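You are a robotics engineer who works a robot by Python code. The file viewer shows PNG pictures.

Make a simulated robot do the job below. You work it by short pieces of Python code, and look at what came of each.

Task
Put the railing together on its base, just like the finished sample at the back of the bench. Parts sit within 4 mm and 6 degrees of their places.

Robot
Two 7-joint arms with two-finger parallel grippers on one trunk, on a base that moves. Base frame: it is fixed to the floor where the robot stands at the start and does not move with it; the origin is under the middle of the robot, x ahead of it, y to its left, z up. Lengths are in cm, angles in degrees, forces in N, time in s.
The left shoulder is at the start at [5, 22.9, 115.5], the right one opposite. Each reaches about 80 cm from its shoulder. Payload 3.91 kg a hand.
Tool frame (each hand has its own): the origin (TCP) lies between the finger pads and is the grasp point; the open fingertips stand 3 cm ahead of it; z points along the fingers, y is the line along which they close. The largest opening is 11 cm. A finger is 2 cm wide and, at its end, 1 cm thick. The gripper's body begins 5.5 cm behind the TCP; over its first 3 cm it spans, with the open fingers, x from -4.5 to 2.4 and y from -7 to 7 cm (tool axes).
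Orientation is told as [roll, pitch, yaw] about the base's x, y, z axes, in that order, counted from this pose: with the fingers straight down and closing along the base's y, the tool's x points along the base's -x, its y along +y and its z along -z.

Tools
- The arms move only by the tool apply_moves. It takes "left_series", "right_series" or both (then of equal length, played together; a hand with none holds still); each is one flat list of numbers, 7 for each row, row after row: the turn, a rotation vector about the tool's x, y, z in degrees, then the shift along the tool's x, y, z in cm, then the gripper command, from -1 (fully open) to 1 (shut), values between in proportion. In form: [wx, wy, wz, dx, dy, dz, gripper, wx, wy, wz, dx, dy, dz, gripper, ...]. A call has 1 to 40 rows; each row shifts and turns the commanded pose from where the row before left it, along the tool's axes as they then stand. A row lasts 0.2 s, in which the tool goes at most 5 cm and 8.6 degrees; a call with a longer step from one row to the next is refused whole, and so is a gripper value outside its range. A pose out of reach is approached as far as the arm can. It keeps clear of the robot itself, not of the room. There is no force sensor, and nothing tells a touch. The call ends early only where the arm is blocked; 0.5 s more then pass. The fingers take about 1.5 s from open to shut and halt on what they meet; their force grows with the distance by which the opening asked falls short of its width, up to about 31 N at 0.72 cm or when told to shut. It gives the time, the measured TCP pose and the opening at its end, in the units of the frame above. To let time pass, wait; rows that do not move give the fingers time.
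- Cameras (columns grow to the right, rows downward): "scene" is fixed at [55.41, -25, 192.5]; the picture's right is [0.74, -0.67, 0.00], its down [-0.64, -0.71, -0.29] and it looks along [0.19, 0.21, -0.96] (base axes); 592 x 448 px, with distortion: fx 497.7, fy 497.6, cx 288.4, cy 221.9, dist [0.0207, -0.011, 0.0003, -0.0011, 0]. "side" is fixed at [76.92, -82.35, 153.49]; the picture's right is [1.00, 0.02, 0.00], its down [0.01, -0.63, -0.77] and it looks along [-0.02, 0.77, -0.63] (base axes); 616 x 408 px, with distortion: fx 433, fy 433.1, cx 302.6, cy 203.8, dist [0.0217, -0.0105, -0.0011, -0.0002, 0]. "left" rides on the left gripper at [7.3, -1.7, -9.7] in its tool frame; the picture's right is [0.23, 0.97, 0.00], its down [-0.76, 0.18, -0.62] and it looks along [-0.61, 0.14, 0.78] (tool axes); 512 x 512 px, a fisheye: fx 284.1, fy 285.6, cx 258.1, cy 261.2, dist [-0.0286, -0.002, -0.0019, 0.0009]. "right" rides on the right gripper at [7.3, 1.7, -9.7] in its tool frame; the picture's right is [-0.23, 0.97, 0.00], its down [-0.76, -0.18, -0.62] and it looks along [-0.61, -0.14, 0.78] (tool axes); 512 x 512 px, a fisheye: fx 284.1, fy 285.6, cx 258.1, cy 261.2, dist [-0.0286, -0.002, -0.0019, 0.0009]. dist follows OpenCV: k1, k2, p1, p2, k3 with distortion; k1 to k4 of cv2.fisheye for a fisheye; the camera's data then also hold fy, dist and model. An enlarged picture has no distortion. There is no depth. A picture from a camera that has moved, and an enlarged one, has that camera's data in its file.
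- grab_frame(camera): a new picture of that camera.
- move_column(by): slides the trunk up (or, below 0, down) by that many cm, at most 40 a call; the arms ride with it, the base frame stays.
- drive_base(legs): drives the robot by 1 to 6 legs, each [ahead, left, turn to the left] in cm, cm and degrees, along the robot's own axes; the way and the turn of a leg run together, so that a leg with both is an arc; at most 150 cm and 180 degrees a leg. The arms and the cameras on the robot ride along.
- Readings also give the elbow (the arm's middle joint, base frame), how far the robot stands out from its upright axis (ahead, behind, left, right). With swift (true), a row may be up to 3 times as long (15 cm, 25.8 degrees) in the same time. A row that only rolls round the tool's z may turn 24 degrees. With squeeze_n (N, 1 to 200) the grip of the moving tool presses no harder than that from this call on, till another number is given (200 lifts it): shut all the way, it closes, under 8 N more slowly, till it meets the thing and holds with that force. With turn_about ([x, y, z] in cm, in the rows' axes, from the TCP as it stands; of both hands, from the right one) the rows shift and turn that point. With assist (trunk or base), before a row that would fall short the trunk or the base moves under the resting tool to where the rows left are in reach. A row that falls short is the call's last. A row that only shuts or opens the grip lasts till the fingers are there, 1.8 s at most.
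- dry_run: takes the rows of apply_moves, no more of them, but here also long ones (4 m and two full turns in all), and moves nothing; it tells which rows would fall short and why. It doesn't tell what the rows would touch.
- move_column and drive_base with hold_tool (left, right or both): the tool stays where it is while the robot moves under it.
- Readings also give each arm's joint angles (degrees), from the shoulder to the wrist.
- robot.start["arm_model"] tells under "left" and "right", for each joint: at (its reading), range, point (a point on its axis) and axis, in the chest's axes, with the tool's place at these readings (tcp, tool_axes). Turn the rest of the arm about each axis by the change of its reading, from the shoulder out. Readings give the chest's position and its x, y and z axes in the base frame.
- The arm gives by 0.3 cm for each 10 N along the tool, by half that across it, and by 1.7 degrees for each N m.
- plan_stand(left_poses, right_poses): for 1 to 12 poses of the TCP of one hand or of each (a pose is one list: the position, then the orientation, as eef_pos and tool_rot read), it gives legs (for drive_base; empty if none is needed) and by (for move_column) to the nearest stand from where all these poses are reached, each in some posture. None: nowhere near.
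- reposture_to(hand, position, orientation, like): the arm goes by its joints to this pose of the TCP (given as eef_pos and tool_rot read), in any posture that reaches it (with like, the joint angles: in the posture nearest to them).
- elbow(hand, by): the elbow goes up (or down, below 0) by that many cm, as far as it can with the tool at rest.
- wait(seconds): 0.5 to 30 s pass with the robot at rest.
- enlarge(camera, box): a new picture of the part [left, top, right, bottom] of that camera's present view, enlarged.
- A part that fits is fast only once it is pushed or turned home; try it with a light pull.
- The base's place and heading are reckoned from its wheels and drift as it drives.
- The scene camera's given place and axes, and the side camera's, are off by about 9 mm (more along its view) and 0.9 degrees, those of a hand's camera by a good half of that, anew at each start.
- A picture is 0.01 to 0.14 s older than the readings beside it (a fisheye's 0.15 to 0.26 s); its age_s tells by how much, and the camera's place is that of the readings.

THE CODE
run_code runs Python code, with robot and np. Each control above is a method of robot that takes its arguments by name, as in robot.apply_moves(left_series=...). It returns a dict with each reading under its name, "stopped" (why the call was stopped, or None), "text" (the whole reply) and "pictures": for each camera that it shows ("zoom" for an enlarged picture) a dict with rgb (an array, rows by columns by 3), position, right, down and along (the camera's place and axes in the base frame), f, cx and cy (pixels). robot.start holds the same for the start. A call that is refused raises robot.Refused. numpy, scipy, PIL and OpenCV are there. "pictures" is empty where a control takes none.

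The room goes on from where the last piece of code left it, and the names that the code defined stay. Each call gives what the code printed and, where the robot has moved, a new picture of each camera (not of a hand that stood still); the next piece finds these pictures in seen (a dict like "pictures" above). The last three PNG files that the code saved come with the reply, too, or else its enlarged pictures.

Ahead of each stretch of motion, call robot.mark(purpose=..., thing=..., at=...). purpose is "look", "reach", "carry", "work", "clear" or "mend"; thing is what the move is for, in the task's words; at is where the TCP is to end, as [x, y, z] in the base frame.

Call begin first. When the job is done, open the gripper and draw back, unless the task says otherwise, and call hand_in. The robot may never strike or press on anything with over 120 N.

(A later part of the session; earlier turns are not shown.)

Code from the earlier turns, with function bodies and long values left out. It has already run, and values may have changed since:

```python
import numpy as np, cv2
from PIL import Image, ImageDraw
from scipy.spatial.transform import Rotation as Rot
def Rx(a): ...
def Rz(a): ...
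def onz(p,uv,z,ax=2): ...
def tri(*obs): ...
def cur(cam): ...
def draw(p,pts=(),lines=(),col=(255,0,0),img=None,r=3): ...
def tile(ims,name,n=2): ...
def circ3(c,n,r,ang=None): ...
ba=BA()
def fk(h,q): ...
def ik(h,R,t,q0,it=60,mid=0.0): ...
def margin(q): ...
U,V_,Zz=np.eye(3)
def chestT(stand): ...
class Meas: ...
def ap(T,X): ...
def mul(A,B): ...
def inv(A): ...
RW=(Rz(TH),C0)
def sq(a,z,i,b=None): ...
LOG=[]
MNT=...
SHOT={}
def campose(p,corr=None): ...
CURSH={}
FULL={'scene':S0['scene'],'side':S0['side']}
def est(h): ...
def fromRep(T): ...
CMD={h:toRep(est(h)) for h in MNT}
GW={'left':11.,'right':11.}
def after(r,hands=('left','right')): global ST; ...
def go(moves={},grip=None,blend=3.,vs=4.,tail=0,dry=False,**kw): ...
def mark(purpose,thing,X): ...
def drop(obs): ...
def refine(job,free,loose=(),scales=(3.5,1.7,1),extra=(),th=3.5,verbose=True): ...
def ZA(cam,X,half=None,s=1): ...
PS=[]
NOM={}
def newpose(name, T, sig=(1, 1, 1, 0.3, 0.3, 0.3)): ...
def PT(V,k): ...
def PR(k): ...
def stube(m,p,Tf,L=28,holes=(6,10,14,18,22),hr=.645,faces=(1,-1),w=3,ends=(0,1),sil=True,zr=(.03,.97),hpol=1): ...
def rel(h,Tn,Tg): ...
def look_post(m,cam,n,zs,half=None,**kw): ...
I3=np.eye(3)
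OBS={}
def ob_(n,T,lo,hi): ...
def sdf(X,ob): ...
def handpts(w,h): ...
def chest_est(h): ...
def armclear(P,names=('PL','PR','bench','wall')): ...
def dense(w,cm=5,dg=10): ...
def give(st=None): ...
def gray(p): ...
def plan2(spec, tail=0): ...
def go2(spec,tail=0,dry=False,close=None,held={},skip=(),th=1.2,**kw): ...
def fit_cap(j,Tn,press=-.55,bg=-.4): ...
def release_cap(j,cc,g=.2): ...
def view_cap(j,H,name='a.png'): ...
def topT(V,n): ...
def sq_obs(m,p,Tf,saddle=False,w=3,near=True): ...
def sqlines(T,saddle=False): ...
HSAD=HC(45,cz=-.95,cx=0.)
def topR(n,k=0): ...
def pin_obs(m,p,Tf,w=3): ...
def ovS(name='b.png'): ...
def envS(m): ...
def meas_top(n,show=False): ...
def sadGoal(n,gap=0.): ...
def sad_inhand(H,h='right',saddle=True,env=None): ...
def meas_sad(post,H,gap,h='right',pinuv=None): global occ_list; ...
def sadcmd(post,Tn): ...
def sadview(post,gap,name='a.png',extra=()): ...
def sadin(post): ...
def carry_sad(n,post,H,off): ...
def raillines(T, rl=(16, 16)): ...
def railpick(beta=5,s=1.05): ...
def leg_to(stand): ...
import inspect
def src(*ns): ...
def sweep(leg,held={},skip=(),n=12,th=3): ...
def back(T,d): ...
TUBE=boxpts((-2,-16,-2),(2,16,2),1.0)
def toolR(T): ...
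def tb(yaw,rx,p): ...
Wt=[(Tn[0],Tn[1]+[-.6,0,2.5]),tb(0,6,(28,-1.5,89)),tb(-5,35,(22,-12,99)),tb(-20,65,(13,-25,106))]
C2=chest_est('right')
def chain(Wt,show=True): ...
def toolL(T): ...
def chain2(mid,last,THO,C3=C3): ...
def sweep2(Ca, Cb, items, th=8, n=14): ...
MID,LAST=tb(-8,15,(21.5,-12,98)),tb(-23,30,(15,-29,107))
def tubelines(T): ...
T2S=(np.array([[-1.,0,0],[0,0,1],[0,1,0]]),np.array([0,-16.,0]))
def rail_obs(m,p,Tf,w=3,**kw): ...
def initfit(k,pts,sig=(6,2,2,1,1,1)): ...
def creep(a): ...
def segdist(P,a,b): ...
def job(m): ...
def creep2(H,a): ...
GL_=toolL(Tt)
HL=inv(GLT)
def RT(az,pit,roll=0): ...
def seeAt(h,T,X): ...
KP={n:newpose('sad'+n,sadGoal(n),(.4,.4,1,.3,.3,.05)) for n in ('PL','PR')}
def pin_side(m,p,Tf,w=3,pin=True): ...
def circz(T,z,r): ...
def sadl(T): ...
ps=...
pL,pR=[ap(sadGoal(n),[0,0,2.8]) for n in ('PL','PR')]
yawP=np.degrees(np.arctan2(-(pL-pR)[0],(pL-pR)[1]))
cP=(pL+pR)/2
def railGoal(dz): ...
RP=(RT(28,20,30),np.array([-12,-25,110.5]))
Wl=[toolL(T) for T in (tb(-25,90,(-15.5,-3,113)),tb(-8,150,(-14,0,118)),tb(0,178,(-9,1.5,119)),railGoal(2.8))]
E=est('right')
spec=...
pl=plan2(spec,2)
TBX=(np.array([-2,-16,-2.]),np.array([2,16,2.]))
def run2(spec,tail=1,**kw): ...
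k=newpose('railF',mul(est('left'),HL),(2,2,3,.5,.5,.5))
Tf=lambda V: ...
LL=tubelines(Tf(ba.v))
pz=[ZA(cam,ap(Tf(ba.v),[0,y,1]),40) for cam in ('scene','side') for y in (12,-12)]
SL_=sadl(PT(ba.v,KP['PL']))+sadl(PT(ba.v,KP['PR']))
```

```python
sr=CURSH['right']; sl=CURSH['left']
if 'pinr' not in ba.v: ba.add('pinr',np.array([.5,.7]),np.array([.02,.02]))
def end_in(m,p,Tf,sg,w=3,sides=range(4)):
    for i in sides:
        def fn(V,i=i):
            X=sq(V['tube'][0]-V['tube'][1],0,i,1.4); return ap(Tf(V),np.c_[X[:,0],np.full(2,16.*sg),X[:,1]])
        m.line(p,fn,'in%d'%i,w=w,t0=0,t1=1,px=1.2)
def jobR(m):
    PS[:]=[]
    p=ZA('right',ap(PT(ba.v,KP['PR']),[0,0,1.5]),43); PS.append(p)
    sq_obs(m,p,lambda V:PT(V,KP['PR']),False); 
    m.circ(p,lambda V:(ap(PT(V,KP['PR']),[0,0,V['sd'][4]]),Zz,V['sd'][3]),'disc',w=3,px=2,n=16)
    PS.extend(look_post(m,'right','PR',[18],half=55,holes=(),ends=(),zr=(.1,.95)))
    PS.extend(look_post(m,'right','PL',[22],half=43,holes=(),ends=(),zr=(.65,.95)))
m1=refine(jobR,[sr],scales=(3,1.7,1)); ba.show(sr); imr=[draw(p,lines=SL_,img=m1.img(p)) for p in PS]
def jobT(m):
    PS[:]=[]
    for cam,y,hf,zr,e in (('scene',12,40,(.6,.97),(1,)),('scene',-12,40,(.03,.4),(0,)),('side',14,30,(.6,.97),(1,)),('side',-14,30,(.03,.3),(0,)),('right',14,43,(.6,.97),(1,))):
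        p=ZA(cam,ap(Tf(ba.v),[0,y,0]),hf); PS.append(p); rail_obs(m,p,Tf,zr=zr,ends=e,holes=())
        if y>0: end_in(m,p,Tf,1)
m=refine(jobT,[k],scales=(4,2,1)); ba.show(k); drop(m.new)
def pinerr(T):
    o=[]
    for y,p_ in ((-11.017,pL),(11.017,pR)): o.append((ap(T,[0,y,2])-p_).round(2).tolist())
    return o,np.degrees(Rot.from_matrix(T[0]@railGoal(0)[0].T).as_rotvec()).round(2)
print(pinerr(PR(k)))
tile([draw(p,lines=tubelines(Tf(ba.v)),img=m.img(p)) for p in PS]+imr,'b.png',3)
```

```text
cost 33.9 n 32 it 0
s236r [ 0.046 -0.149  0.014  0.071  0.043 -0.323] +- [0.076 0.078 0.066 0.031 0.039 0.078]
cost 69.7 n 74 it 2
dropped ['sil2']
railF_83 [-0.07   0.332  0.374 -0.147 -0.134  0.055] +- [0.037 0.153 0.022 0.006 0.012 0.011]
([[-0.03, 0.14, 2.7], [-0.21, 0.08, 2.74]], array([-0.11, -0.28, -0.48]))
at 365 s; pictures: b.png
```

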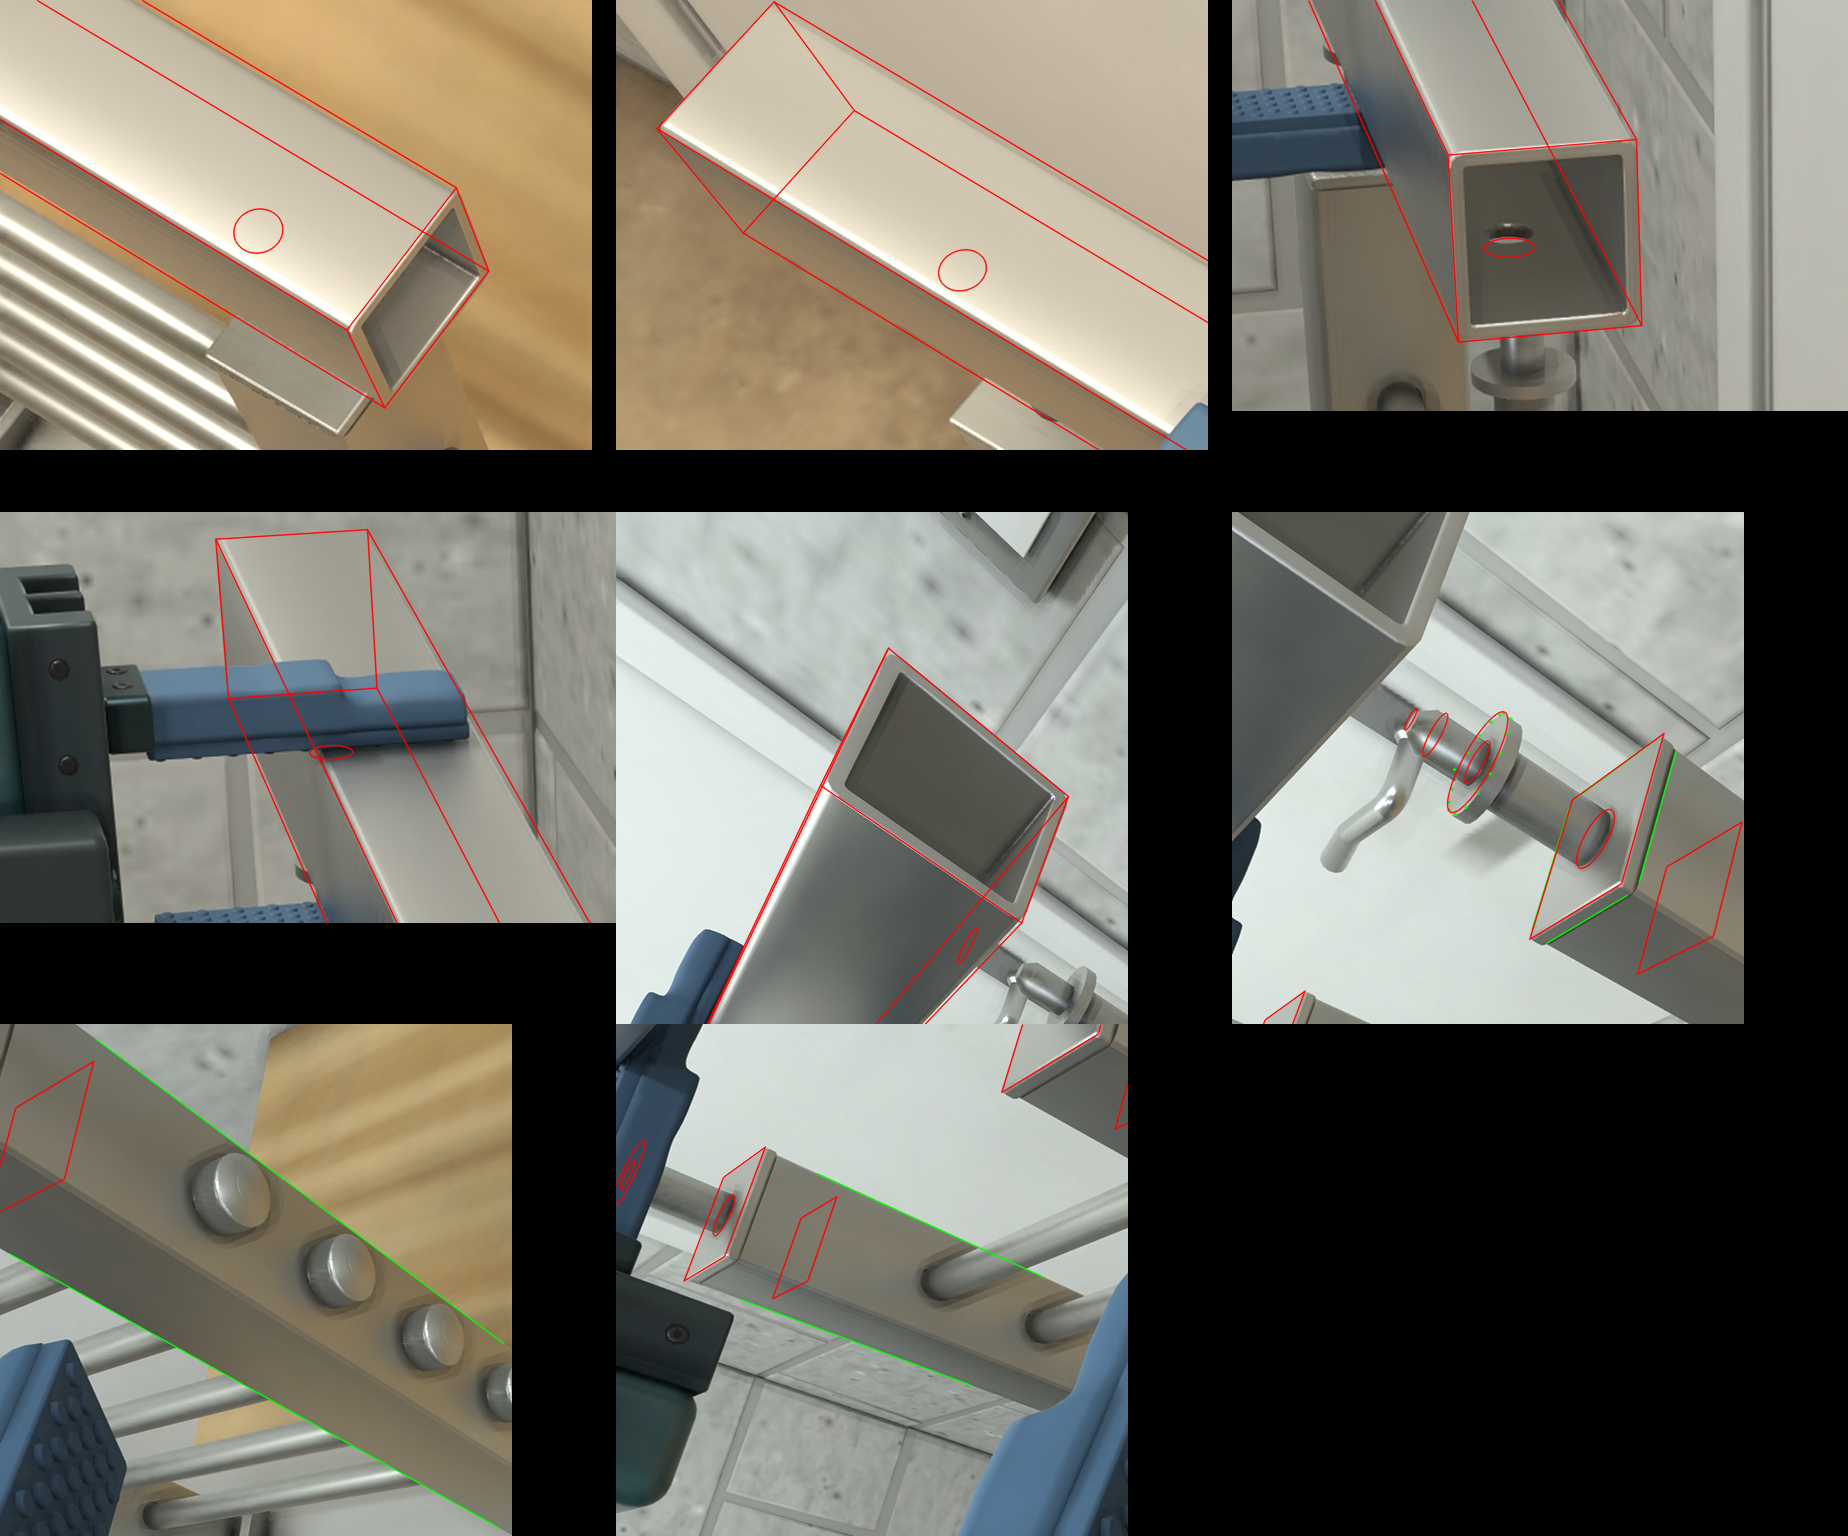

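```python
def measT(T0=None,show=True,sig=(2,2,3,.5,.5,.5)):
    global k
    k=newpose('railF',T0,sig)
    m=refine(jobT,[k],scales=(4,2,1),verbose=False); drop(m.new); print('n',len(m.new),pinerr(PR(k)))
    if show: tile([draw(p,lines=tubelines(Tf(ba.v)),img=m.img(p)) for p in PS],'b.png',3)
    return PR(k)
Tn=PR(k)
r=go({'left':[rel('left',Tn,railGoal(1.9))+(.6,),rel('left',Tn,railGoal(.7))+(.5,)]},blend=.3,tail=2); print(give())
Tn=measT(railGoal(.7))
```

```text
t 366.2 stopped None chest z 115.48
  left [ -1.32   0.89 115.24] act-cmd [ 0.02 -0.01 -0.01 -0.09  0.11 -0.05] w 3.97 q [117, -2, -126, 82, 25, -70, 30] elb [-33.  25. 128.]
{'left': [0.07, 0.0, -0.03], 'right': [0.21, 0.24, 0.04]}
n 35 ([[-0.03, -0.06, 0.76], [0.0, -0.12, 0.77]], array([-0.02,  0.07,  0.08]))
at 366 s; pictures: scene, left, side, b.png
```

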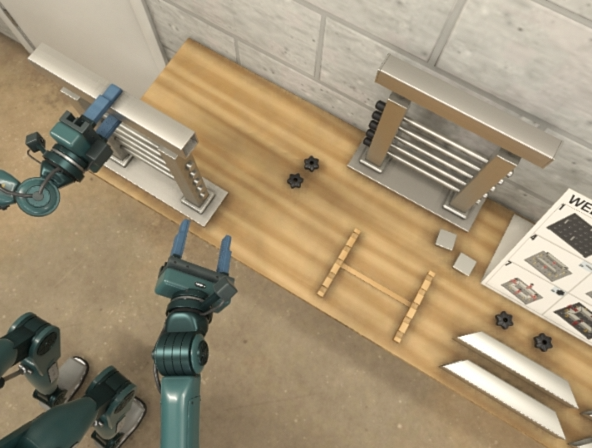

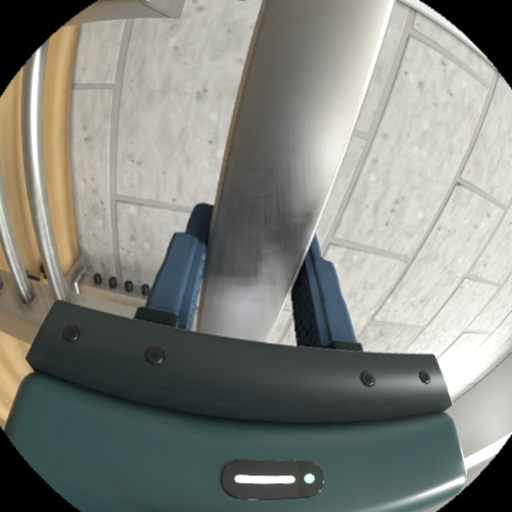

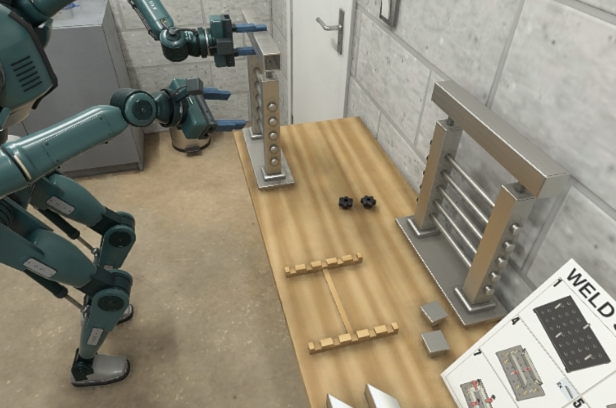

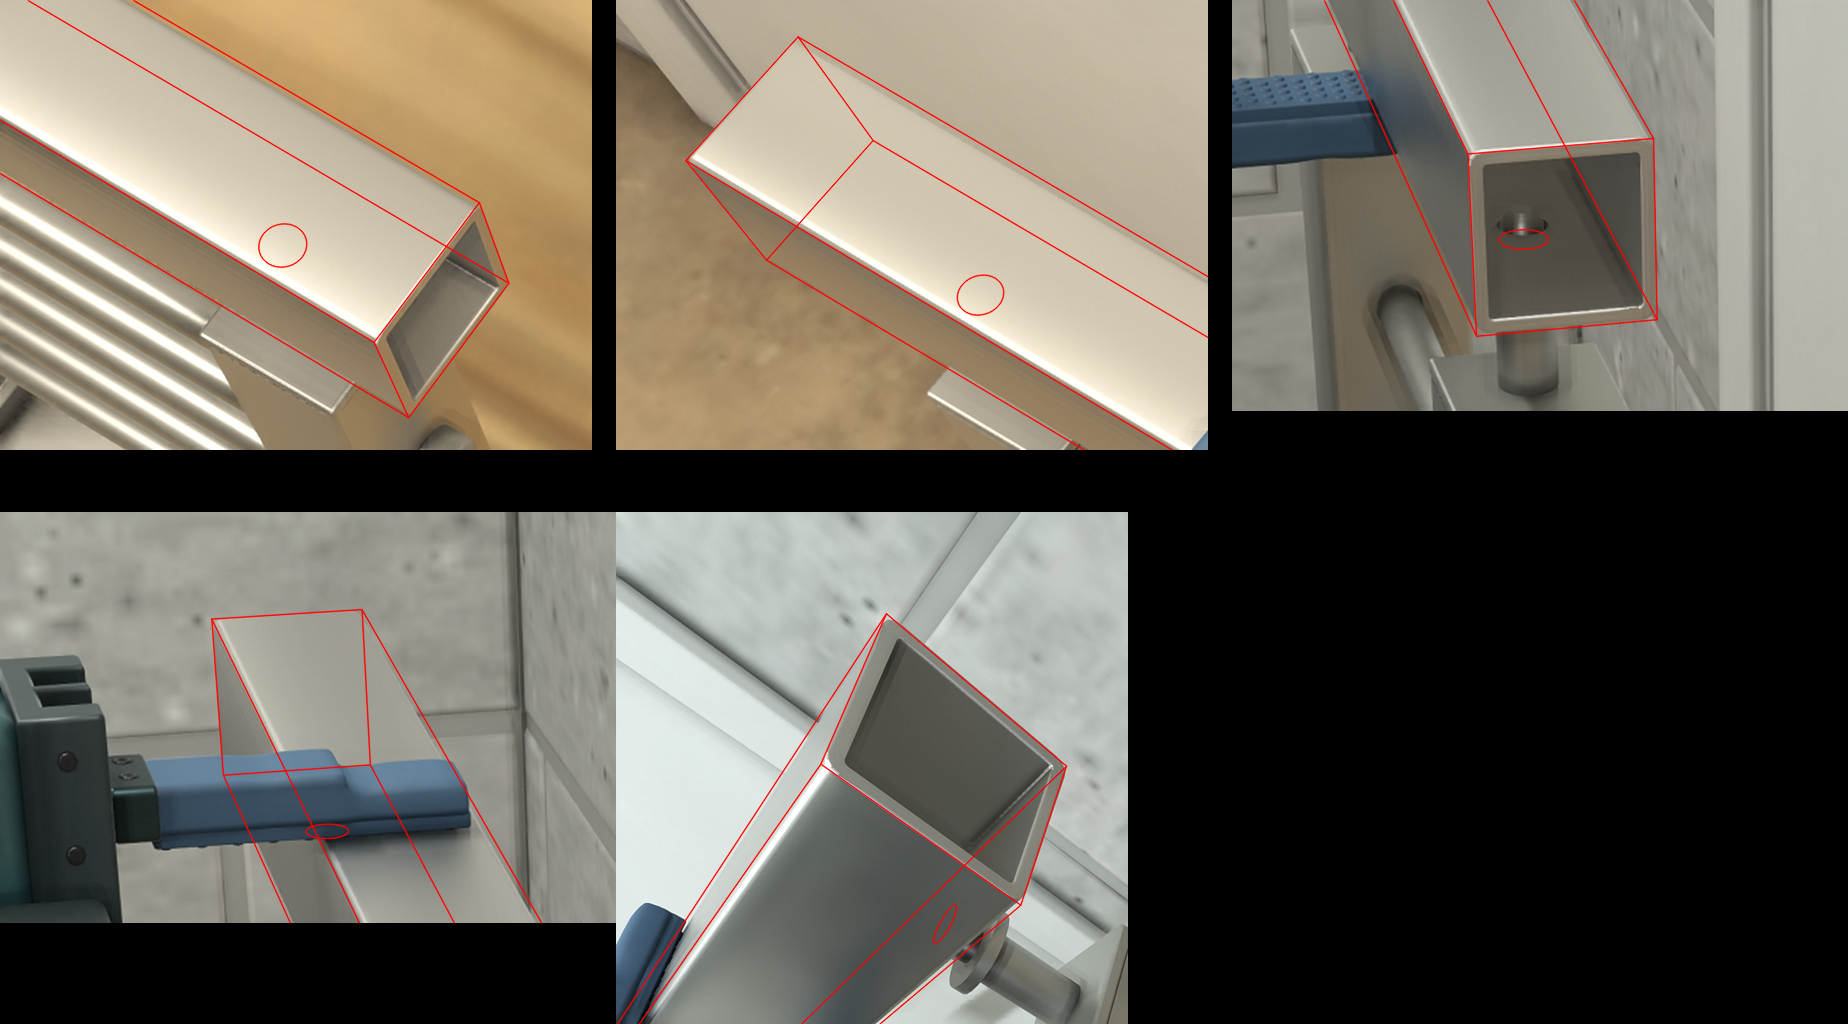

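```python
mark('work','handrail',toolL(railGoal(0))[1])
r=go({'left':[rel('left',Tn,railGoal(-.3))+(.4,)]},tail=2); print(give())
Tn=measT(railGoal(0))
```

```text
t 367.5 stopped None chest z 115.49
  left [ -1.3    0.94 114.27] act-cmd [ 0.02 -0.05  0.08 -0.1  -0.15 -0.01] w 3.97 q [116, -2, -126, 82, 24, -70, 31] elb [-33.  25. 128.]
{'left': [0.13, -0.18, 0.29], 'right': [0.16, 0.23, 0.06]}
n 35 ([[-0.0, 0.03, 0.01], [0.04, -0.02, -0.03]], array([ 0.12, -0.29,  0.11]))
at 368 s; pictures: scene, left, side, b.png
```

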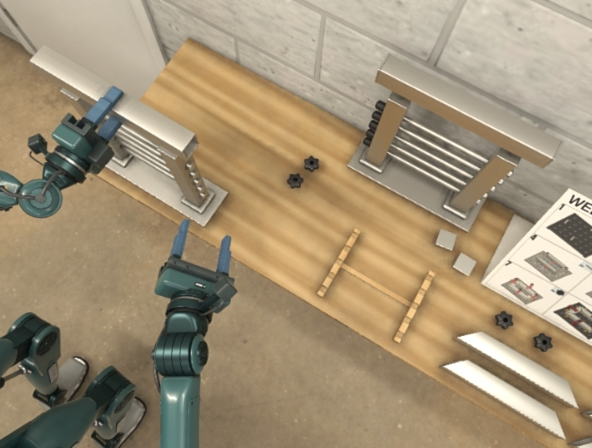

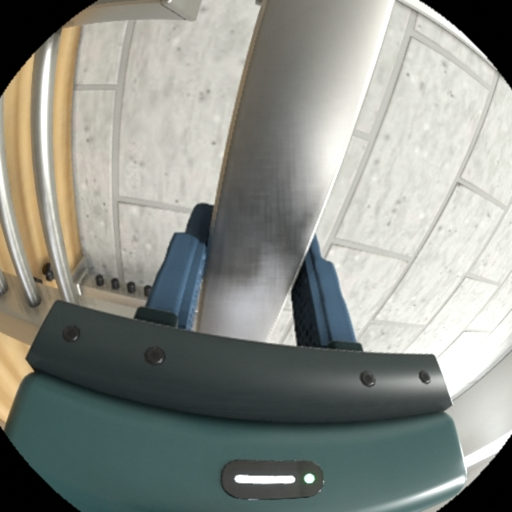

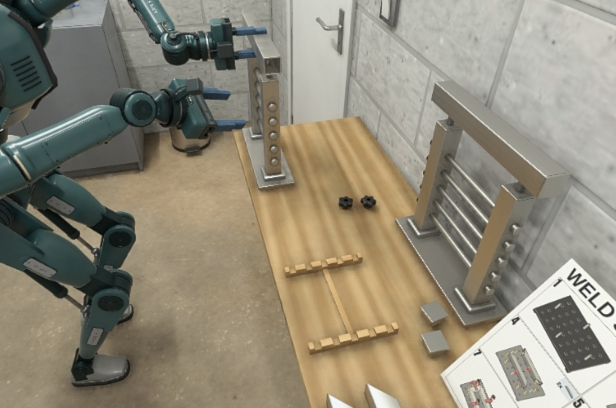

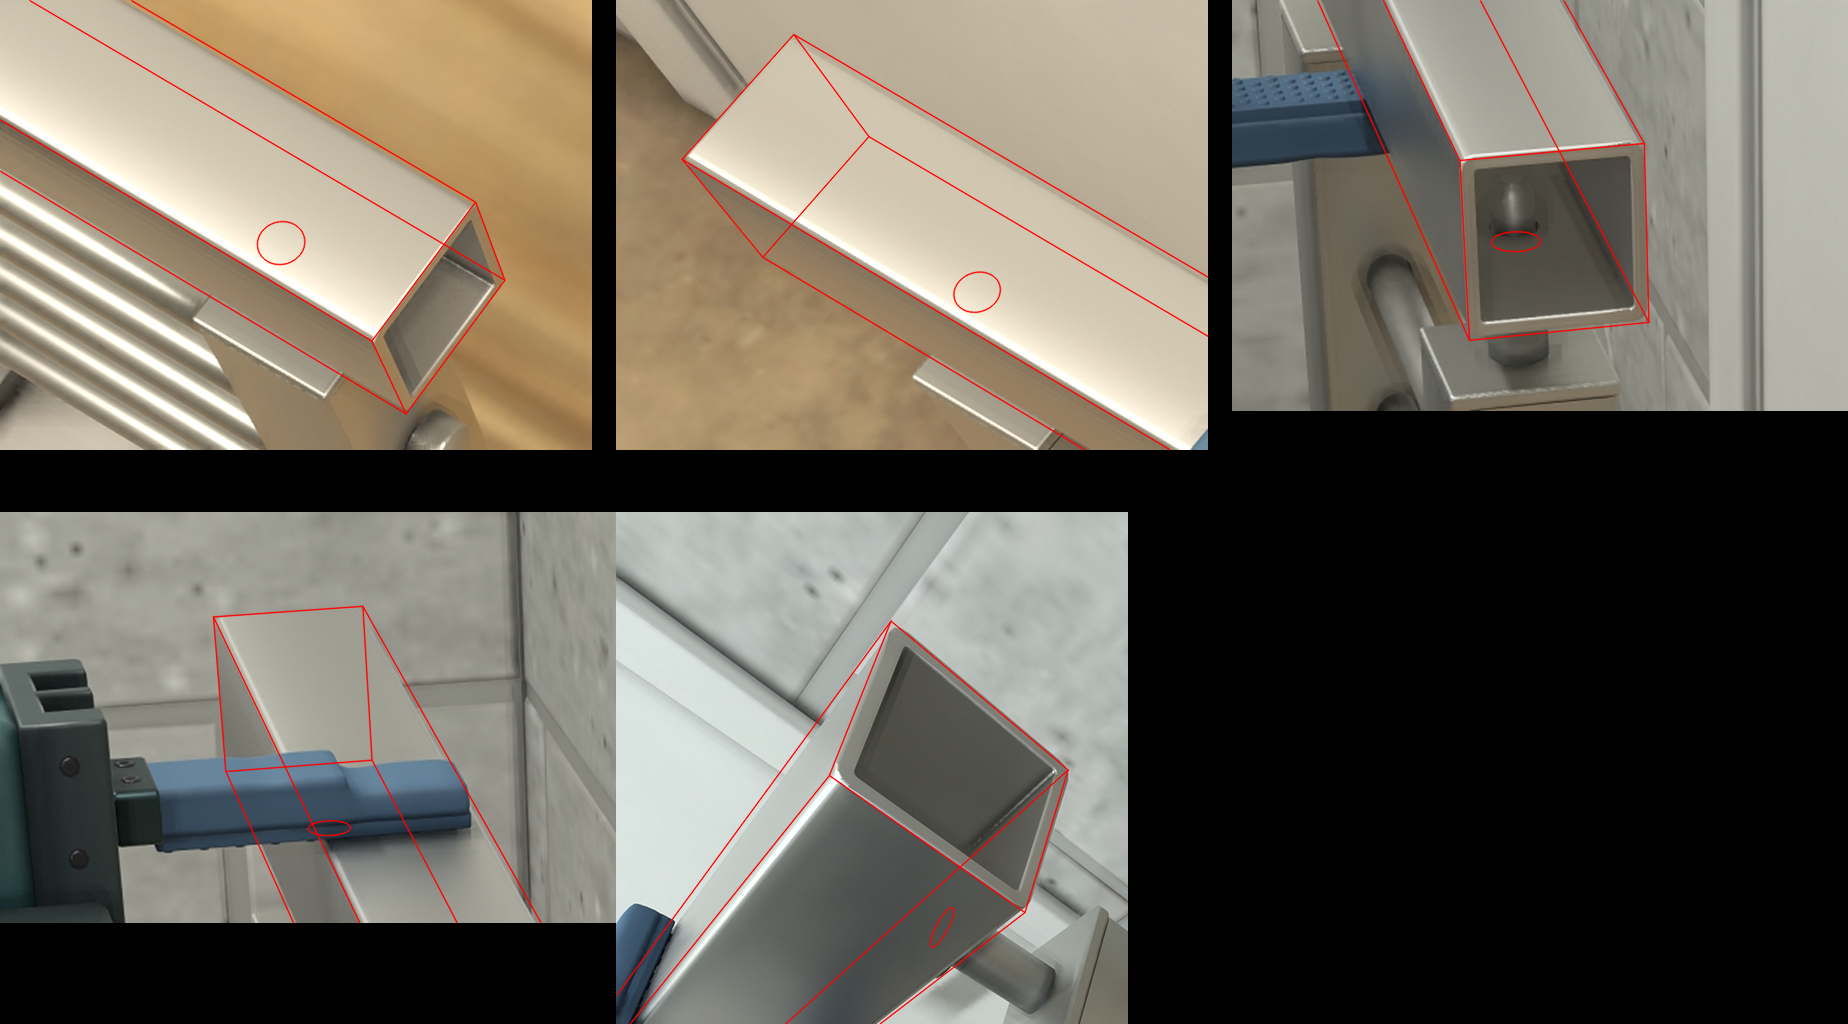

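```python
print([k_ for k_ in NOM if k_.startswith('SL')], PR('SL_60'))
Ts=(Rz(1.6)@Rx(180),np.array([31.5,-50.3,114.6]))
ks=newpose('srail',Ts,(1,1,2,.5,.5,.5)); Tsf=lambda V:PT(V,ks)
def sl_(T): return raillines(mul(T,(I3,np.array([0,0,-2.]))),(16.3,16.3))
def jobS(m):
    PS[:]=[]
    for cam,y,hf,zr,e in (('scene',12,45,(.6,.97),(1,)),('scene',-12,45,(.03,.4),(0,)),('side',12,45,(.6,.97),(1,)),('side',-12,40,(.03,.4),(0,))):
        p=ZA(cam,ap(Tsf(ba.v),[0,y,1]),hf); PS.append(p)
        stube(m,p,lambda V:mul(Tsf(V),(T2S[0],np.array([0,-16.3,0]))),L=32.6,holes=(),zr=zr,ends=e)
m=refine(jobS,[ks],scales=(5,2.5,1)); drop(m.new); ba.show(ks); print(PR(ks))
tile([draw(p,lines=sl_(Tsf(ba.v)),img=m.img(p)) for p in PS],'a.png',2)
tile([p['rgb'] for p in PS],'b.png',2)
```

```text
['SL_60'] (array([[ 1.   , -0.029,  0.   ],
       [ 0.029,  1.   , -0.001],
       [-0.   ,  0.001,  1.   ]]), array([ 31.176, -39.288,  81.425]))
cost 45.8 n 36 it 0
srail_86 [-0.377  0.042  0.72  -0.171 -0.048 -0.067] +- [0.042 0.324 0.042 0.013 0.011 0.013]
(array([[ 1.   ,  0.015,  0.001],
       [ 0.015, -1.   , -0.007],
       [ 0.001,  0.007, -1.   ]]), array([ 31.327, -50.257, 114.667]))
at 368 s; pictures: a.png, b.png
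```

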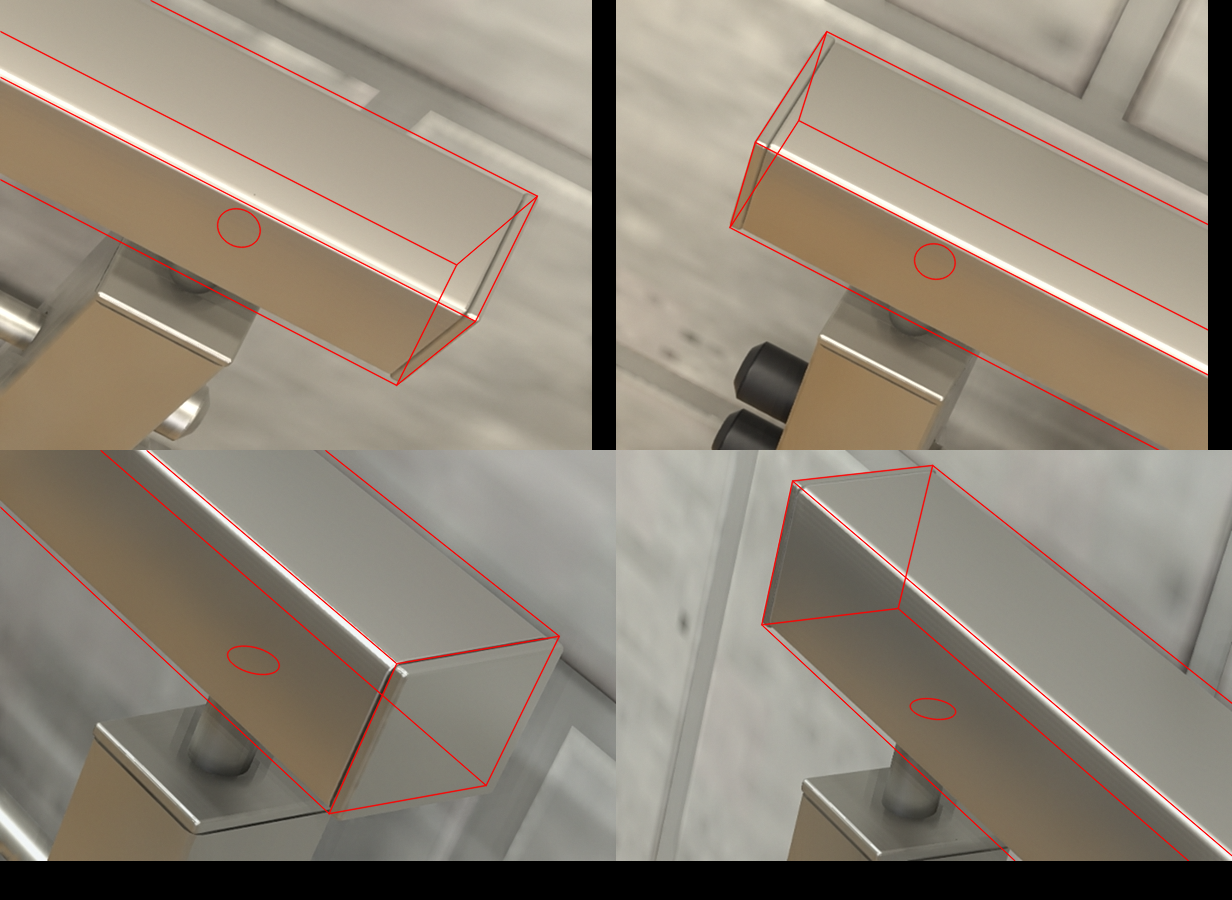

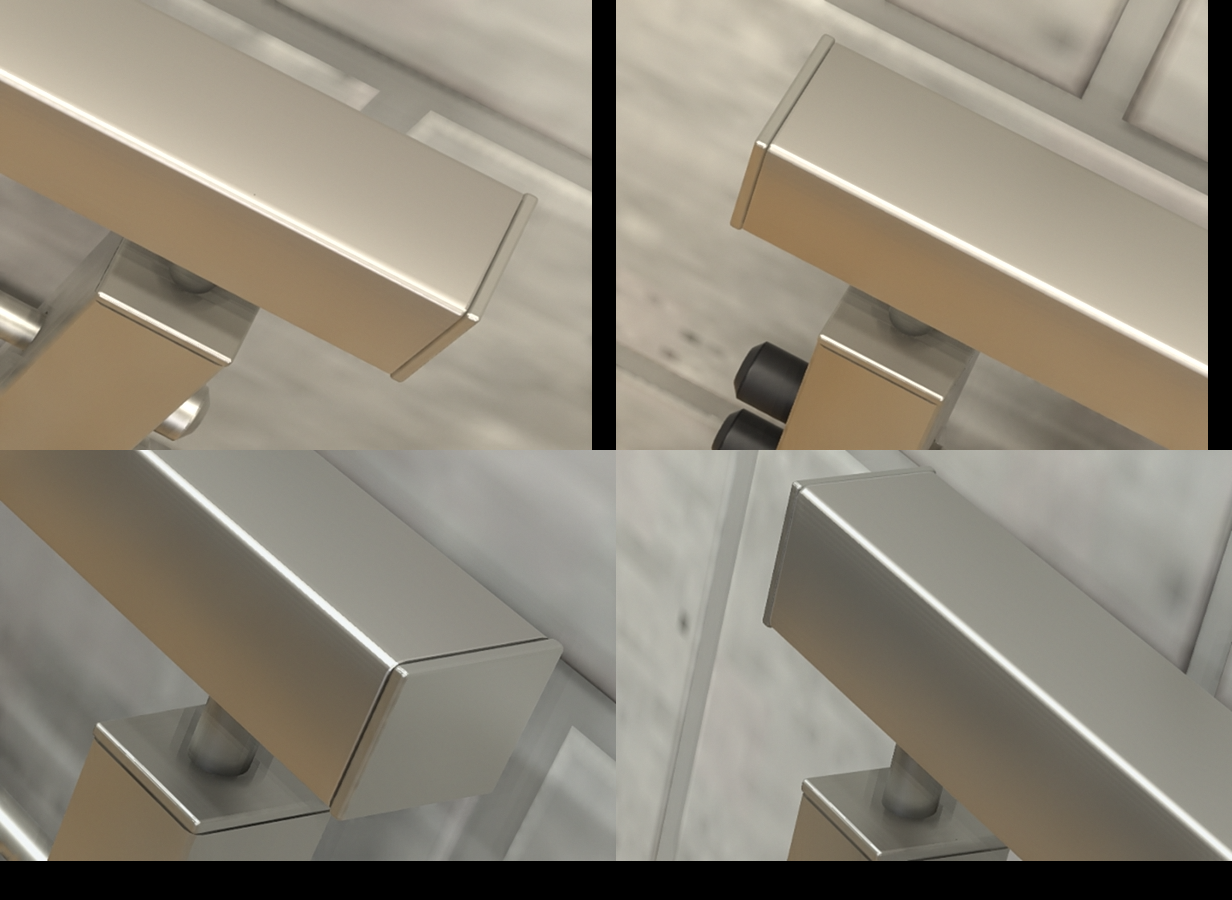

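```python
RAILT=Tn
ob_('railon',RAILT,(-2,-16,-2),(2,16,2))
def simq2(h,poses,q0,C,mid=.15,it=14):
    q=np.array(q0,float); Q=[q]; E=[]; PP=[]
    for T in poses: q,e,P=ik(h,*mul(inv(C),T),q,it=it,mid=mid); Q.append(q); E.append(e); PP.append(ap(C,P))
    return np.array(Q),np.array(E),PP
Cn=chest_est('left')
Wl=[GL_]+[toolL(T) for T in (tb(-25,90,(-15.5,-3,113)),tb(-8,150,(-14,0,118)),tb(0,178,(-9,1.5,119)),railGoal(2.8))]
for mid in (0,.02,.05,.15):
    print(mid,simq2('left',dense(Wl,2.5,7.2),[72,25,-82,113,-8,-44,148],Cn,mid)[0][-1].round(),
      simq2('right',dense([toolR(Wt[1]),toolR(MID),toolR(LAST)],3,7),[80,30,-88,70,-84,64,-35],C2,mid)[0][-1].round())
print('real [120,-1,-126,83,27,-68,29] [85,106,-77,126,-56,54,-37]')
for n in ('plug1','plug2','board','mitre','sbase','sample'): print(n,OBS[n][0][1].round(1),np.degrees(np.arctan2(OBS[n][0][0][1,0],OBS[n][0][0][0,0])).round(1),OBS[n][1],OBS[n][2])
print(HSAD, topR('plug1'))
```

```text
0 [ 122.   -3. -128.   83.   29.  -67.   31.] [ 85. 106. -77. 126. -56.  53. -37.]
0.02 [ 117.    0. -122.   83.   25.  -70.   26.] [ 84. 106. -76. 126. -56.  53. -37.]
0.05 [ 113.    3. -116.   83.   21.  -72.   21.] [ 84. 106. -76. 126. -56.  53. -37.]
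0.15 [ 105.    6. -106.   83.   14.  -74.   12.] [ 82. 106. -75. 126. -55.  53. -38.]
real [120,-1,-126,83,27,-68,29] [85,106,-77,126,-56,54,-37]
plug1 [ 22.1 -62.7  80. ] 10.2 [-2. -2.  0.] [2.   2.   2.55]
plug2 [ 19.1 -68.8  80. ] -1.4 [-2. -2.  0.] [2.   2.   2.55]
board [ 19.  -73.5  80. ] 1.3 [  0. -60.   0.] [18.  0. 32.]
mitre [ -3.  -74.5  80. ] 1.3 [ -1.5 -32.    0. ] [12.  0.  4.]
sbase [ 31.5 -50.3  80. ] 1.6 [ -5. -16.   0.] [ 5.  16.   1.4]
sample [ 31.5 -50.3  80. ] 1.6 [ -2.1 -16.4   0. ] [ 2.1 16.4 36.8]
(array([[ 0.707,  0.   ,  0.707],
       [ 0.   , -1.   ,  0.   ],
       [ 0.707,  0.   , -0.707]]), array([-0.328,  0.   ,  2.328])) (array([[ 0.984, -0.178,  0.   ],
       [ 0.178,  0.984,  0.   ],
       [ 0.   ,  0.   ,  1.   ]]), array([ 22.063, -62.669,  82.525]))
at 368 s; pictures: none, as the robot has not moved
```

```python
print('side cam',ap(inv(RW),campose(FULL['side'])[1]).round(1),'scene',ap(inv(RW),campose(FULL['scene'])[1]).round(1))
for i in range(len(LOG)-12,len(LOG)):
    print(i,LOG[i]['time'],list(LOG[i]['pictures']))
rr=[l for l in LOG if abs(l['time']-342.0)<.05][0]
p=dict(rr['pictures']['left'],cam='left') if 'left' in rr['pictures'] else None
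if p:
    Image.fromarray(cv2.resize(p['rgb'],None,fx=2.5,fy=2.5,interpolation=cv2.INTER_CUBIC)).save('a.png')
    print({k_:v for k_,v in p.items() if k_!='rgb'})
    for uv in ((119,249),(104,237),(99,261),(145,237)): print(ap(inv(RW),onz(p,uv,0)).round(0))
```

```text
side cam [ -16.2 -106.5  153.1] scene [-22.2 -47.3 191.4]
151 331.7 []
152 334.1 []
153 336.4 []
154 339.5 []
155 342.0 []
156 345.2 []
157 350.2 []
158 353.3 []
159 355.8 []
160 364.5 []
161 366.2 []
162 367.5 []
at 368 s; pictures: none, as the robot has not moved
```

```python
p=dict(FULL['left'],shot='s227l')
for uv in ((125,247),(104,236),(99,261),(146,237)): print(ap(inv(RW),onz(p,uv,3)).round(0))
p2=dict(FULL['left'],shot='s217l')
for uv in ((99,258),(74,250),(122,248)): print(ap(inv(RW),onz(p2,uv,3)).round(0))
X,e=tri((p,(125,247)),(p2,(99,258))); print(ap(inv(RW),X),e)
print(ap(inv(RW),onz(p,(141,314),-106+0*1,ax=1)))
tile([cur('scene')['rgb'],cur('side')['rgb']],'a.png',2)
```

```text
[ -78. -246.    3.]
[ -85. -191.    3.]
[-114. -250.    3.]
[ -51. -245.    3.]
[ -84. -258.    3.]
[ -92. -205.    3.]
[ -55. -262.    3.]
[ -73.28  -218.741   14.563] [2.06, 2.06]
[ -62.907 -119.715   90.631]
at 368 s; pictures: a.png
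```

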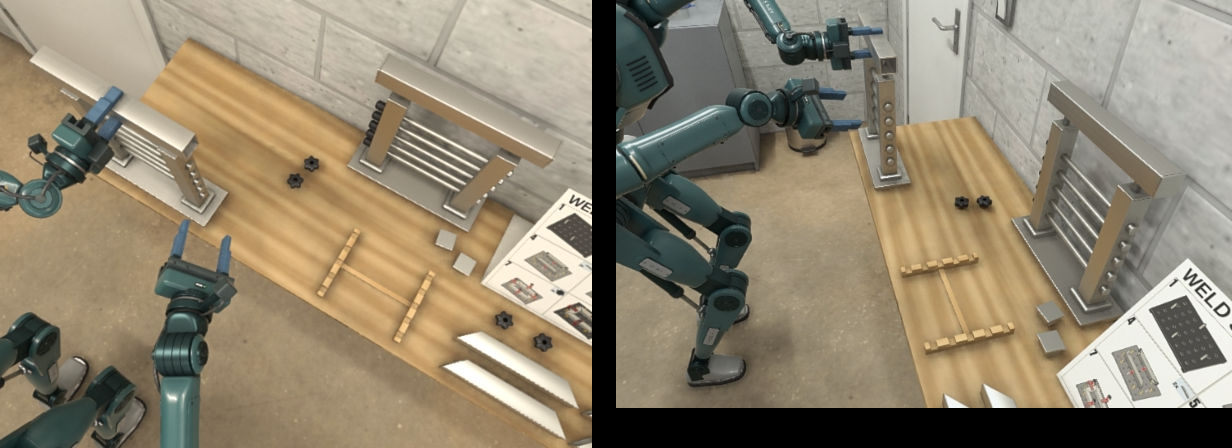

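```python
def endGoal(sg,out=0.,T=None,xdir=None):
    T=T or RAILT; ax=-T[0][:,1]*sg; x=T[0][:,0] if xdir is None else xdir(T)
    return (np.stack([x,np.cross(ax,x),ax],1),T[1]+ax*(16.3+out))
def onP(P,H=HSAD): return mul(P,inv(H))
def upz(T,d): return (T[0],T[1]+[0,0,d])
def moveC(T,Ca,Cb): return mul(mul(Cb,inv(Ca)),T)
def simchain(h,segs,q0,verbose=False):
    q=np.array(q0,float); out=[]; allQ=[]
    for C,W in segs:
        Q,E,PP=simq2(h,dense(W,3,6),q,C,.005); q=Q[-1]; allQ.append(Q)
        ac=min(armclear(P,('PL','PR','bench','wall','sample','board','railon')) for P in PP)
        out.append('%s mg%.0f dq%.0f q6>%.0f e%.1f ac%.0f'%(q.round().astype(int).tolist(),min(margin(x) for x in Q[1:]),np.abs(np.diff(Q,axis=0)).max(),np.abs(Q[:,5]).min(),E.max(),ac))
    for o in out: print('   ',o)
    return allQ
Cn=chest_est('left'); qL=SHOT[CURSH['left']]['q']; qR=SHOT[CURSH['right']]['q']; print(Cn[1])
S5=(-62,2,0,115.5); C5=chestT(S5)
for S4 in ((-37,-60,0,115.5),(-36,-66,0,115.5)):
  C4=chestT(S4)
  for kk in (0,-1):
    PKL=onP(topR('plug1',kk)); print('left',S4,kk,PKL[1].round(1))
    TRV=(PKL[0],np.array([S4[0]+44,S4[1]+12,98.]))
    simchain('left',[(Cn,[est('left'),back(est('left'),8),moveC(TRV,C4,Cn)]),(C4,[TRV,upz(PKL,5),PKL]),(C4,[PKL,upz(PKL,5),TRV]),(C5,[moveC(TRV,C4,C5),(onP(endGoal(1,7))[0],onP(endGoal(1,7))[1]-[5,0,0]),onP(endGoal(1,4)),onP(endGoal(1,0))])],qL)
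  PKR=onP(topR('plug2',0)); print('right',S4,PKR[1].round(1))
  TRV=(PKR[0],np.array([S4[0]+42,S4[1]-20,98.]))
  simchain('right',[(Cn,[est('right'),moveC(TRV,C4,Cn)]),(C4,[TRV,upz(PKR,5),PKR]),(C4,[PKR,upz(PKR,5),TRV]),(C5,[moveC(TRV,C4,C5),onP(endGoal(-1,4)),onP(endGoal(-1,0))])],qR)
```

```text
[-65.941   4.722 115.217]
left (-37, -60, 0, 115.5) 0 [ 20.7 -62.9  84.4]
    [137, 6, -146, 130, 55, -54, -38] mg1 dq7 q6>52 e0.0 ac16
    [101, -16, -145, 72, 66, -50, -58] mg2 dq8 q6>50 e0.0 ac9
    [133, 11, -142, 130, 55, -59, -42] mg4 dq8 q6>50 e0.0 ac9
    [105, 58, -112, 99, 67, 12, -61] mg1 dq7 q6>1 e0.0 ac15
left (-37, -60, 0, 115.5) -1 [ 21.8 -61.3  84.4]
    [121, 44, -146, 115, -163, -15, 68] mg1 dq21 q6>15 e4.6 ac16
    [94, 4, -145, 57, -162, -33, 82] mg1 dq9 q6>15 e3.4 ac5
    [121, 44, -146, 115, -163, -15, 68] mg1 dq9 q6>15 e4.6 ac5
    [109, 57, -117, 99, -107, -14, 115] mg1 dq7 q6>14 e4.2 ac15
right (-37, -60, 0, 115.5) [ 17.7 -68.8  84.4]
    [74, 60, -84, 141, -145, 85, 83] mg3 dq11 q6>26 e0.0 ac27
    [66, 29, -92, 99, -159, 72, 86] mg5 dq6 q6>72 e0.0 ac11
    [76, 61, -85, 141, -145, 84, 84] mg3 dq6 q6>72 e0.0 ac11
    [68, 57, -62, 97, -58, 14, 47] mg5 dq9 q6>14 e0.0 ac15
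left (-36, -66, 0, 115.5) 0 [ 20.7 -62.9  84.4]
    [137, 6, -146, 130, 55, -54, -38] mg1 dq7 q6>52 e0.0 ac16
    [104, -7, -146, 85, 56, -50, -51] mg1 dq8 q6>48 e0.0 ac9
    [132, 12, -141, 130, 55, -61, -43] mg3 dq8 q6>50 e0.0 ac9
    [106, 58, -113, 99, 69, 12, -62] mg2 dq7 q6>1 e0.0 ac15
left (-36, -66, 0, 115.5) -1 [ 21.8 -61.3  84.4]
    [121, 44, -146, 115, -163, -15, 68] mg1 dq21 q6>15 e4.6 ac16
    [97, 13, -146, 65, -163, -33, 77] mg1 dq9 q6>15 e3.5 ac5
    [121, 44, -146, 115, -163, -15, 68] mg1 dq9 q6>15 e4.6 ac5
    [109, 57, -117, 99, -107, -14, 115] mg1 dq7 q6>14 e4.2 ac15
right (-36, -66, 0, 115.5) [ 17.7 -68.8  84.4]
    [74, 60, -84, 141, -145, 85, 83] mg3 dq11 q6>26 e0.0 ac27
    [66, 19, -93, 94, -159, 76, 89] mg5 dq6 q6>76 e0.0 ac11
    [77, 61, -86, 141, -145, 84, 84] mg3 dq6 q6>76 e0.0 ac11
    [68, 57, -62, 97, -57, 13, 47] mg5 dq10 q6>13 e0.0 ac15
at 368 s; pictures: none, as the robot has not moved
```

```python
def swivel(h,C,T,q,dz):
    # lower/raise elbow along the null space
    q=np.array(q,float); z0=ap(C,fk(h,q)[2])[3][2]
    for it in range(400):
        J=[]; R0,t0,P0,_=fk(h,q)
        for j in range(7):
            d=np.zeros(7); d[j]=.1; R,t,P,_=fk(h,q+d); J.append(np.r_[t-t0,Rot.from_matrix(R@R0.T).as_rotvec()*30,P[3][2]-P0[3][2]])
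        J=np.array(J).T; n=np.linalg.svd(J[:6])[2][-1]; n*=np.sign(J[6]@n)*np.sign(dz)
        q,e,P=ik(h,*mul(inv(C),T),q+n*1.5,it=4,mid=0)
        if (ap(C,P)[3][2]-z0)/dz>=1: break
    return q
qLlow=swivel('left',Cn,est('left'),qL,-18); print(qLlow.round())
for S4,S5 in (((-38,-64,0,115.5),(-68,2,0,115.5)),):
  C4=chestT(S4); C5=chestT(S5)
  for q_ in (qL,qLlow):
    PKL=onP(topR('plug1',0)); print('left')
    TRV=(PKL[0],np.array([S4[0]+47,S4[1]+10,93.]))
    simchain('left',[(Cn,[est('left'),back(est('left'),8),moveC(TRV,C4,Cn)]),(C4,[TRV,upz(PKL,5),PKL]),(C4,[PKL,upz(PKL,5),TRV]),(C5,[moveC(TRV,C4,C5),(onP(endGoal(1,7))[0],onP(endGoal(1,7))[1]-[5,0,0]),onP(endGoal(1,4)),onP(endGoal(1,0))])],q_)
  for kk in (0,1):
    PKR=onP(topR('plug2',kk)); print('right',kk,PKR[1].round(1))
    TRV=(PKR[0],np.array([S4[0]+49,S4[1]-18,96.]))
    simchain('right',[(Cn,[est('right'),moveC(TRV,C4,Cn)]),(C4,[TRV,upz(PKR,5),PKR]),(C4,[PKR,upz(PKR,5),TRV]),(C5,[moveC(TRV,C4,C5),onP(endGoal(-1,4)),onP(endGoal(-1,0))])],qR)
```

```text
[ 78.   6. -77.  82. -10. -75. -11.]
left
    [125, 3, -146, 120, 51, -56, -37] mg1 dq7 q6>54 e0.0 ac16
    [101, -10, -145, 77, 60, -49, -57] mg2 dq7 q6>49 e0.0 ac9
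    [122, 7, -143, 120, 50, -60, -41] mg3 dq7 q6>49 e0.0 ac9
    [103, 48, -112, 82, 48, 17, -40] mg4 dq6 q6>3 e0.0 ac15
left
    [83, 31, -101, 120, 33, -91, -76] mg23 dq7 q6>75 e0.0 ac16
    [75, 8, -102, 77, 31, -73, -83] mg26 dq7 q6>73 e0.0 ac9
    [83, 31, -101, 120, 33, -91, -76] mg24 dq7 q6>73 e0.0 ac8
    [72, 47, -64, 82, 130, -17, -143] mg21 dq17 q6>16 e0.0 ac15
right 0 [ 17.7 -68.8  84.4]
    [74, 51, -85, 125, -146, 79, 79] mg18 dq12 q6>26 e0.0 ac24
    [67, 21, -93, 92, -158, 73, 86] mg6 dq6 q6>73 e0.0 ac11
    [76, 51, -87, 125, -146, 79, 80] mg8 dq6 q6>73 e0.0 ac11
    [66, 45, -54, 80, -57, 23, 39] mg20 dq8 q6>23 e0.0 ac15
right 1 [ 19.  -70.2  84.4]
    [72, 56, -75, 93, -62, 64, -62] mg31 dq16 q6>25 e0.0 ac15
    [66, 26, -79, 60, -66, 58, -71] mg49 dq6 q6>58 e0.0 ac-4
    [71, 56, -75, 93, -62, 64, -62] mg50 dq6 q6>58 e0.0 ac-4
    [80, 49, -77, 80, -22, 16, 15] mg50 dq6 q6>16 e0.0 ac15
at 368 s; pictures: none, as the robot has not moved
```

```python
for S4,S5 in (((-38,-64,0,115.5),(-66,2,0,115.5)),((-38,-58,0,115.5),(-58,2,0,115.5)),((-38,-60,-8,115.5),(-70,2,0,115.5))):
  C4=chestT(S4); C5=chestT(S5); print(S4,S5)
  for dz in (-5,-9):
    q_=swivel('left',Cn,est('left'),qL,dz)
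    PKL=onP(topR('plug1',0)); print(' left',dz)
    TRV=(PKL[0],ap(C4,[47,9,-22.5]))
    simchain('left',[(Cn,[est('left'),back(est('left'),8),moveC(TRV,C4,Cn)]),(C4,[TRV,upz(PKL,5),PKL,upz(PKL,5),TRV]),(C5,[moveC(TRV,C4,C5),(onP(endGoal(1,7))[0],onP(endGoal(1,7))[1]-[5,0,0]),onP(endGoal(1,4)),onP(endGoal(1,0))])],q_)
  PKR=onP(topR('plug2',0)); print(' right')
  TRV=(PKR[0],ap(C4,[49,-18,-20]))
  simchain('right',[(Cn,[est('right'),moveC(TRV,C4,Cn)]),(C4,[TRV,upz(PKR,5),PKR,upz(PKR,5),TRV]),(C5,[moveC(TRV,C4,C5),onP(endGoal(-1,4)),onP(endGoal(-1,0))])],qR)
```

```text
(-38, -64, 0, 115.5) (-66, 2, 0, 115.5)
 left -5
    [116, 11, -136, 119, 50, -67, -47] mg11 dq7 q6>67 e0.0 ac16
    [115, 13, -134, 119, 49, -69, -49] mg12 dq9 q6>56 e0.0 ac9
    [109, 50, -119, 88, 64, 18, -53] mg13 dq7 q6>1 e0.0 ac15
 left -9
    [107, 19, -126, 119, 46, -76, -56] mg21 dq7 q6>76 e0.0 ac16
    [106, 20, -124, 119, 45, -77, -57] mg22 dq9 q6>62 e0.0 ac9
    [117, 46, -133, 88, 77, 25, -59] mg1 dq11 q6>1 e0.0 ac15
 right
    [74, 51, -85, 125, -147, 79, 80] mg17 dq12 q6>26 e0.0 ac24
    [75, 51, -87, 125, -147, 78, 81] mg6 dq6 q6>73 e0.0 ac11
    [66, 49, -56, 86, -58, 20, 43] mg20 dq9 q6>20 e0.0 ac15
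(-38, -58, 0, 115.5) (-58, 2, 0, 115.5)
 left -5
    [116, 11, -136, 119, 50, -67, -47] mg11 dq7 q6>67 e0.0 ac16
    [114, 14, -133, 119, 49, -69, -49] mg11 dq9 q6>58 e0.0 ac9
    [108, 64, -114, 109, 86, 10, -81] mg5 dq14 q6>0 e0.0 ac15
 left -9
    [107, 19, -126, 119, 46, -76, -56] mg21 dq7 q6>76 e0.0 ac16
    [105, 20, -124, 119, 45, -77, -57] mg15 dq9 q6>63 e0.0 ac8
    [112, 63, -120, 109, 88, 13, -82] mg1 dq18 q6>0 e0.0 ac15
 right
    [74, 51, -85, 125, -147, 79, 80] mg17 dq12 q6>26 e0.0 ac24
    [75, 51, -86, 125, -147, 78, 80] mg6 dq6 q6>69 e0.0 ac11
    [69, 64, -66, 107, -62, 8, 55] mg19 dq10 q6>8 e0.0 ac15
(-38, -60, -8, 115.5) (-70, 2, 0, 115.5)
 left -5
    [113, 11, -132, 116, 55, -74, -46] mg15 dq7 q6>74 e0.0 ac16
    [111, 12, -130, 116, 54, -76, -47] mg13 dq7 q6>61 e0.0 ac9
    [112, 40, -130, 76, 67, 27, -47] mg8 dq9 q6>2 e0.0 ac15
 left -9
    [104, 18, -122, 116, 49, -83, -53] mg24 dq7 q6>76 e0.0 ac16
    [103, 18, -121, 116, 49, -84, -54] mg23 dq7 q6>67 e0.0 ac9
    [115, 38, -136, 76, 73, 30, -49] mg1 dq24 q6>6 e0.0 ac15
 right
    [73, 55, -85, 125, -145, 71, 72] mg18 dq10 q6>26 e0.0 ac24
    [75, 55, -87, 125, -145, 70, 73] mg7 dq6 q6>67 e0.0 ac11
    [68, 41, -54, 73, -54, 26, 35] mg21 dq8 q6>26 e0.0 ac15
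at 368 s; pictures: none, as the robot has not moved
```

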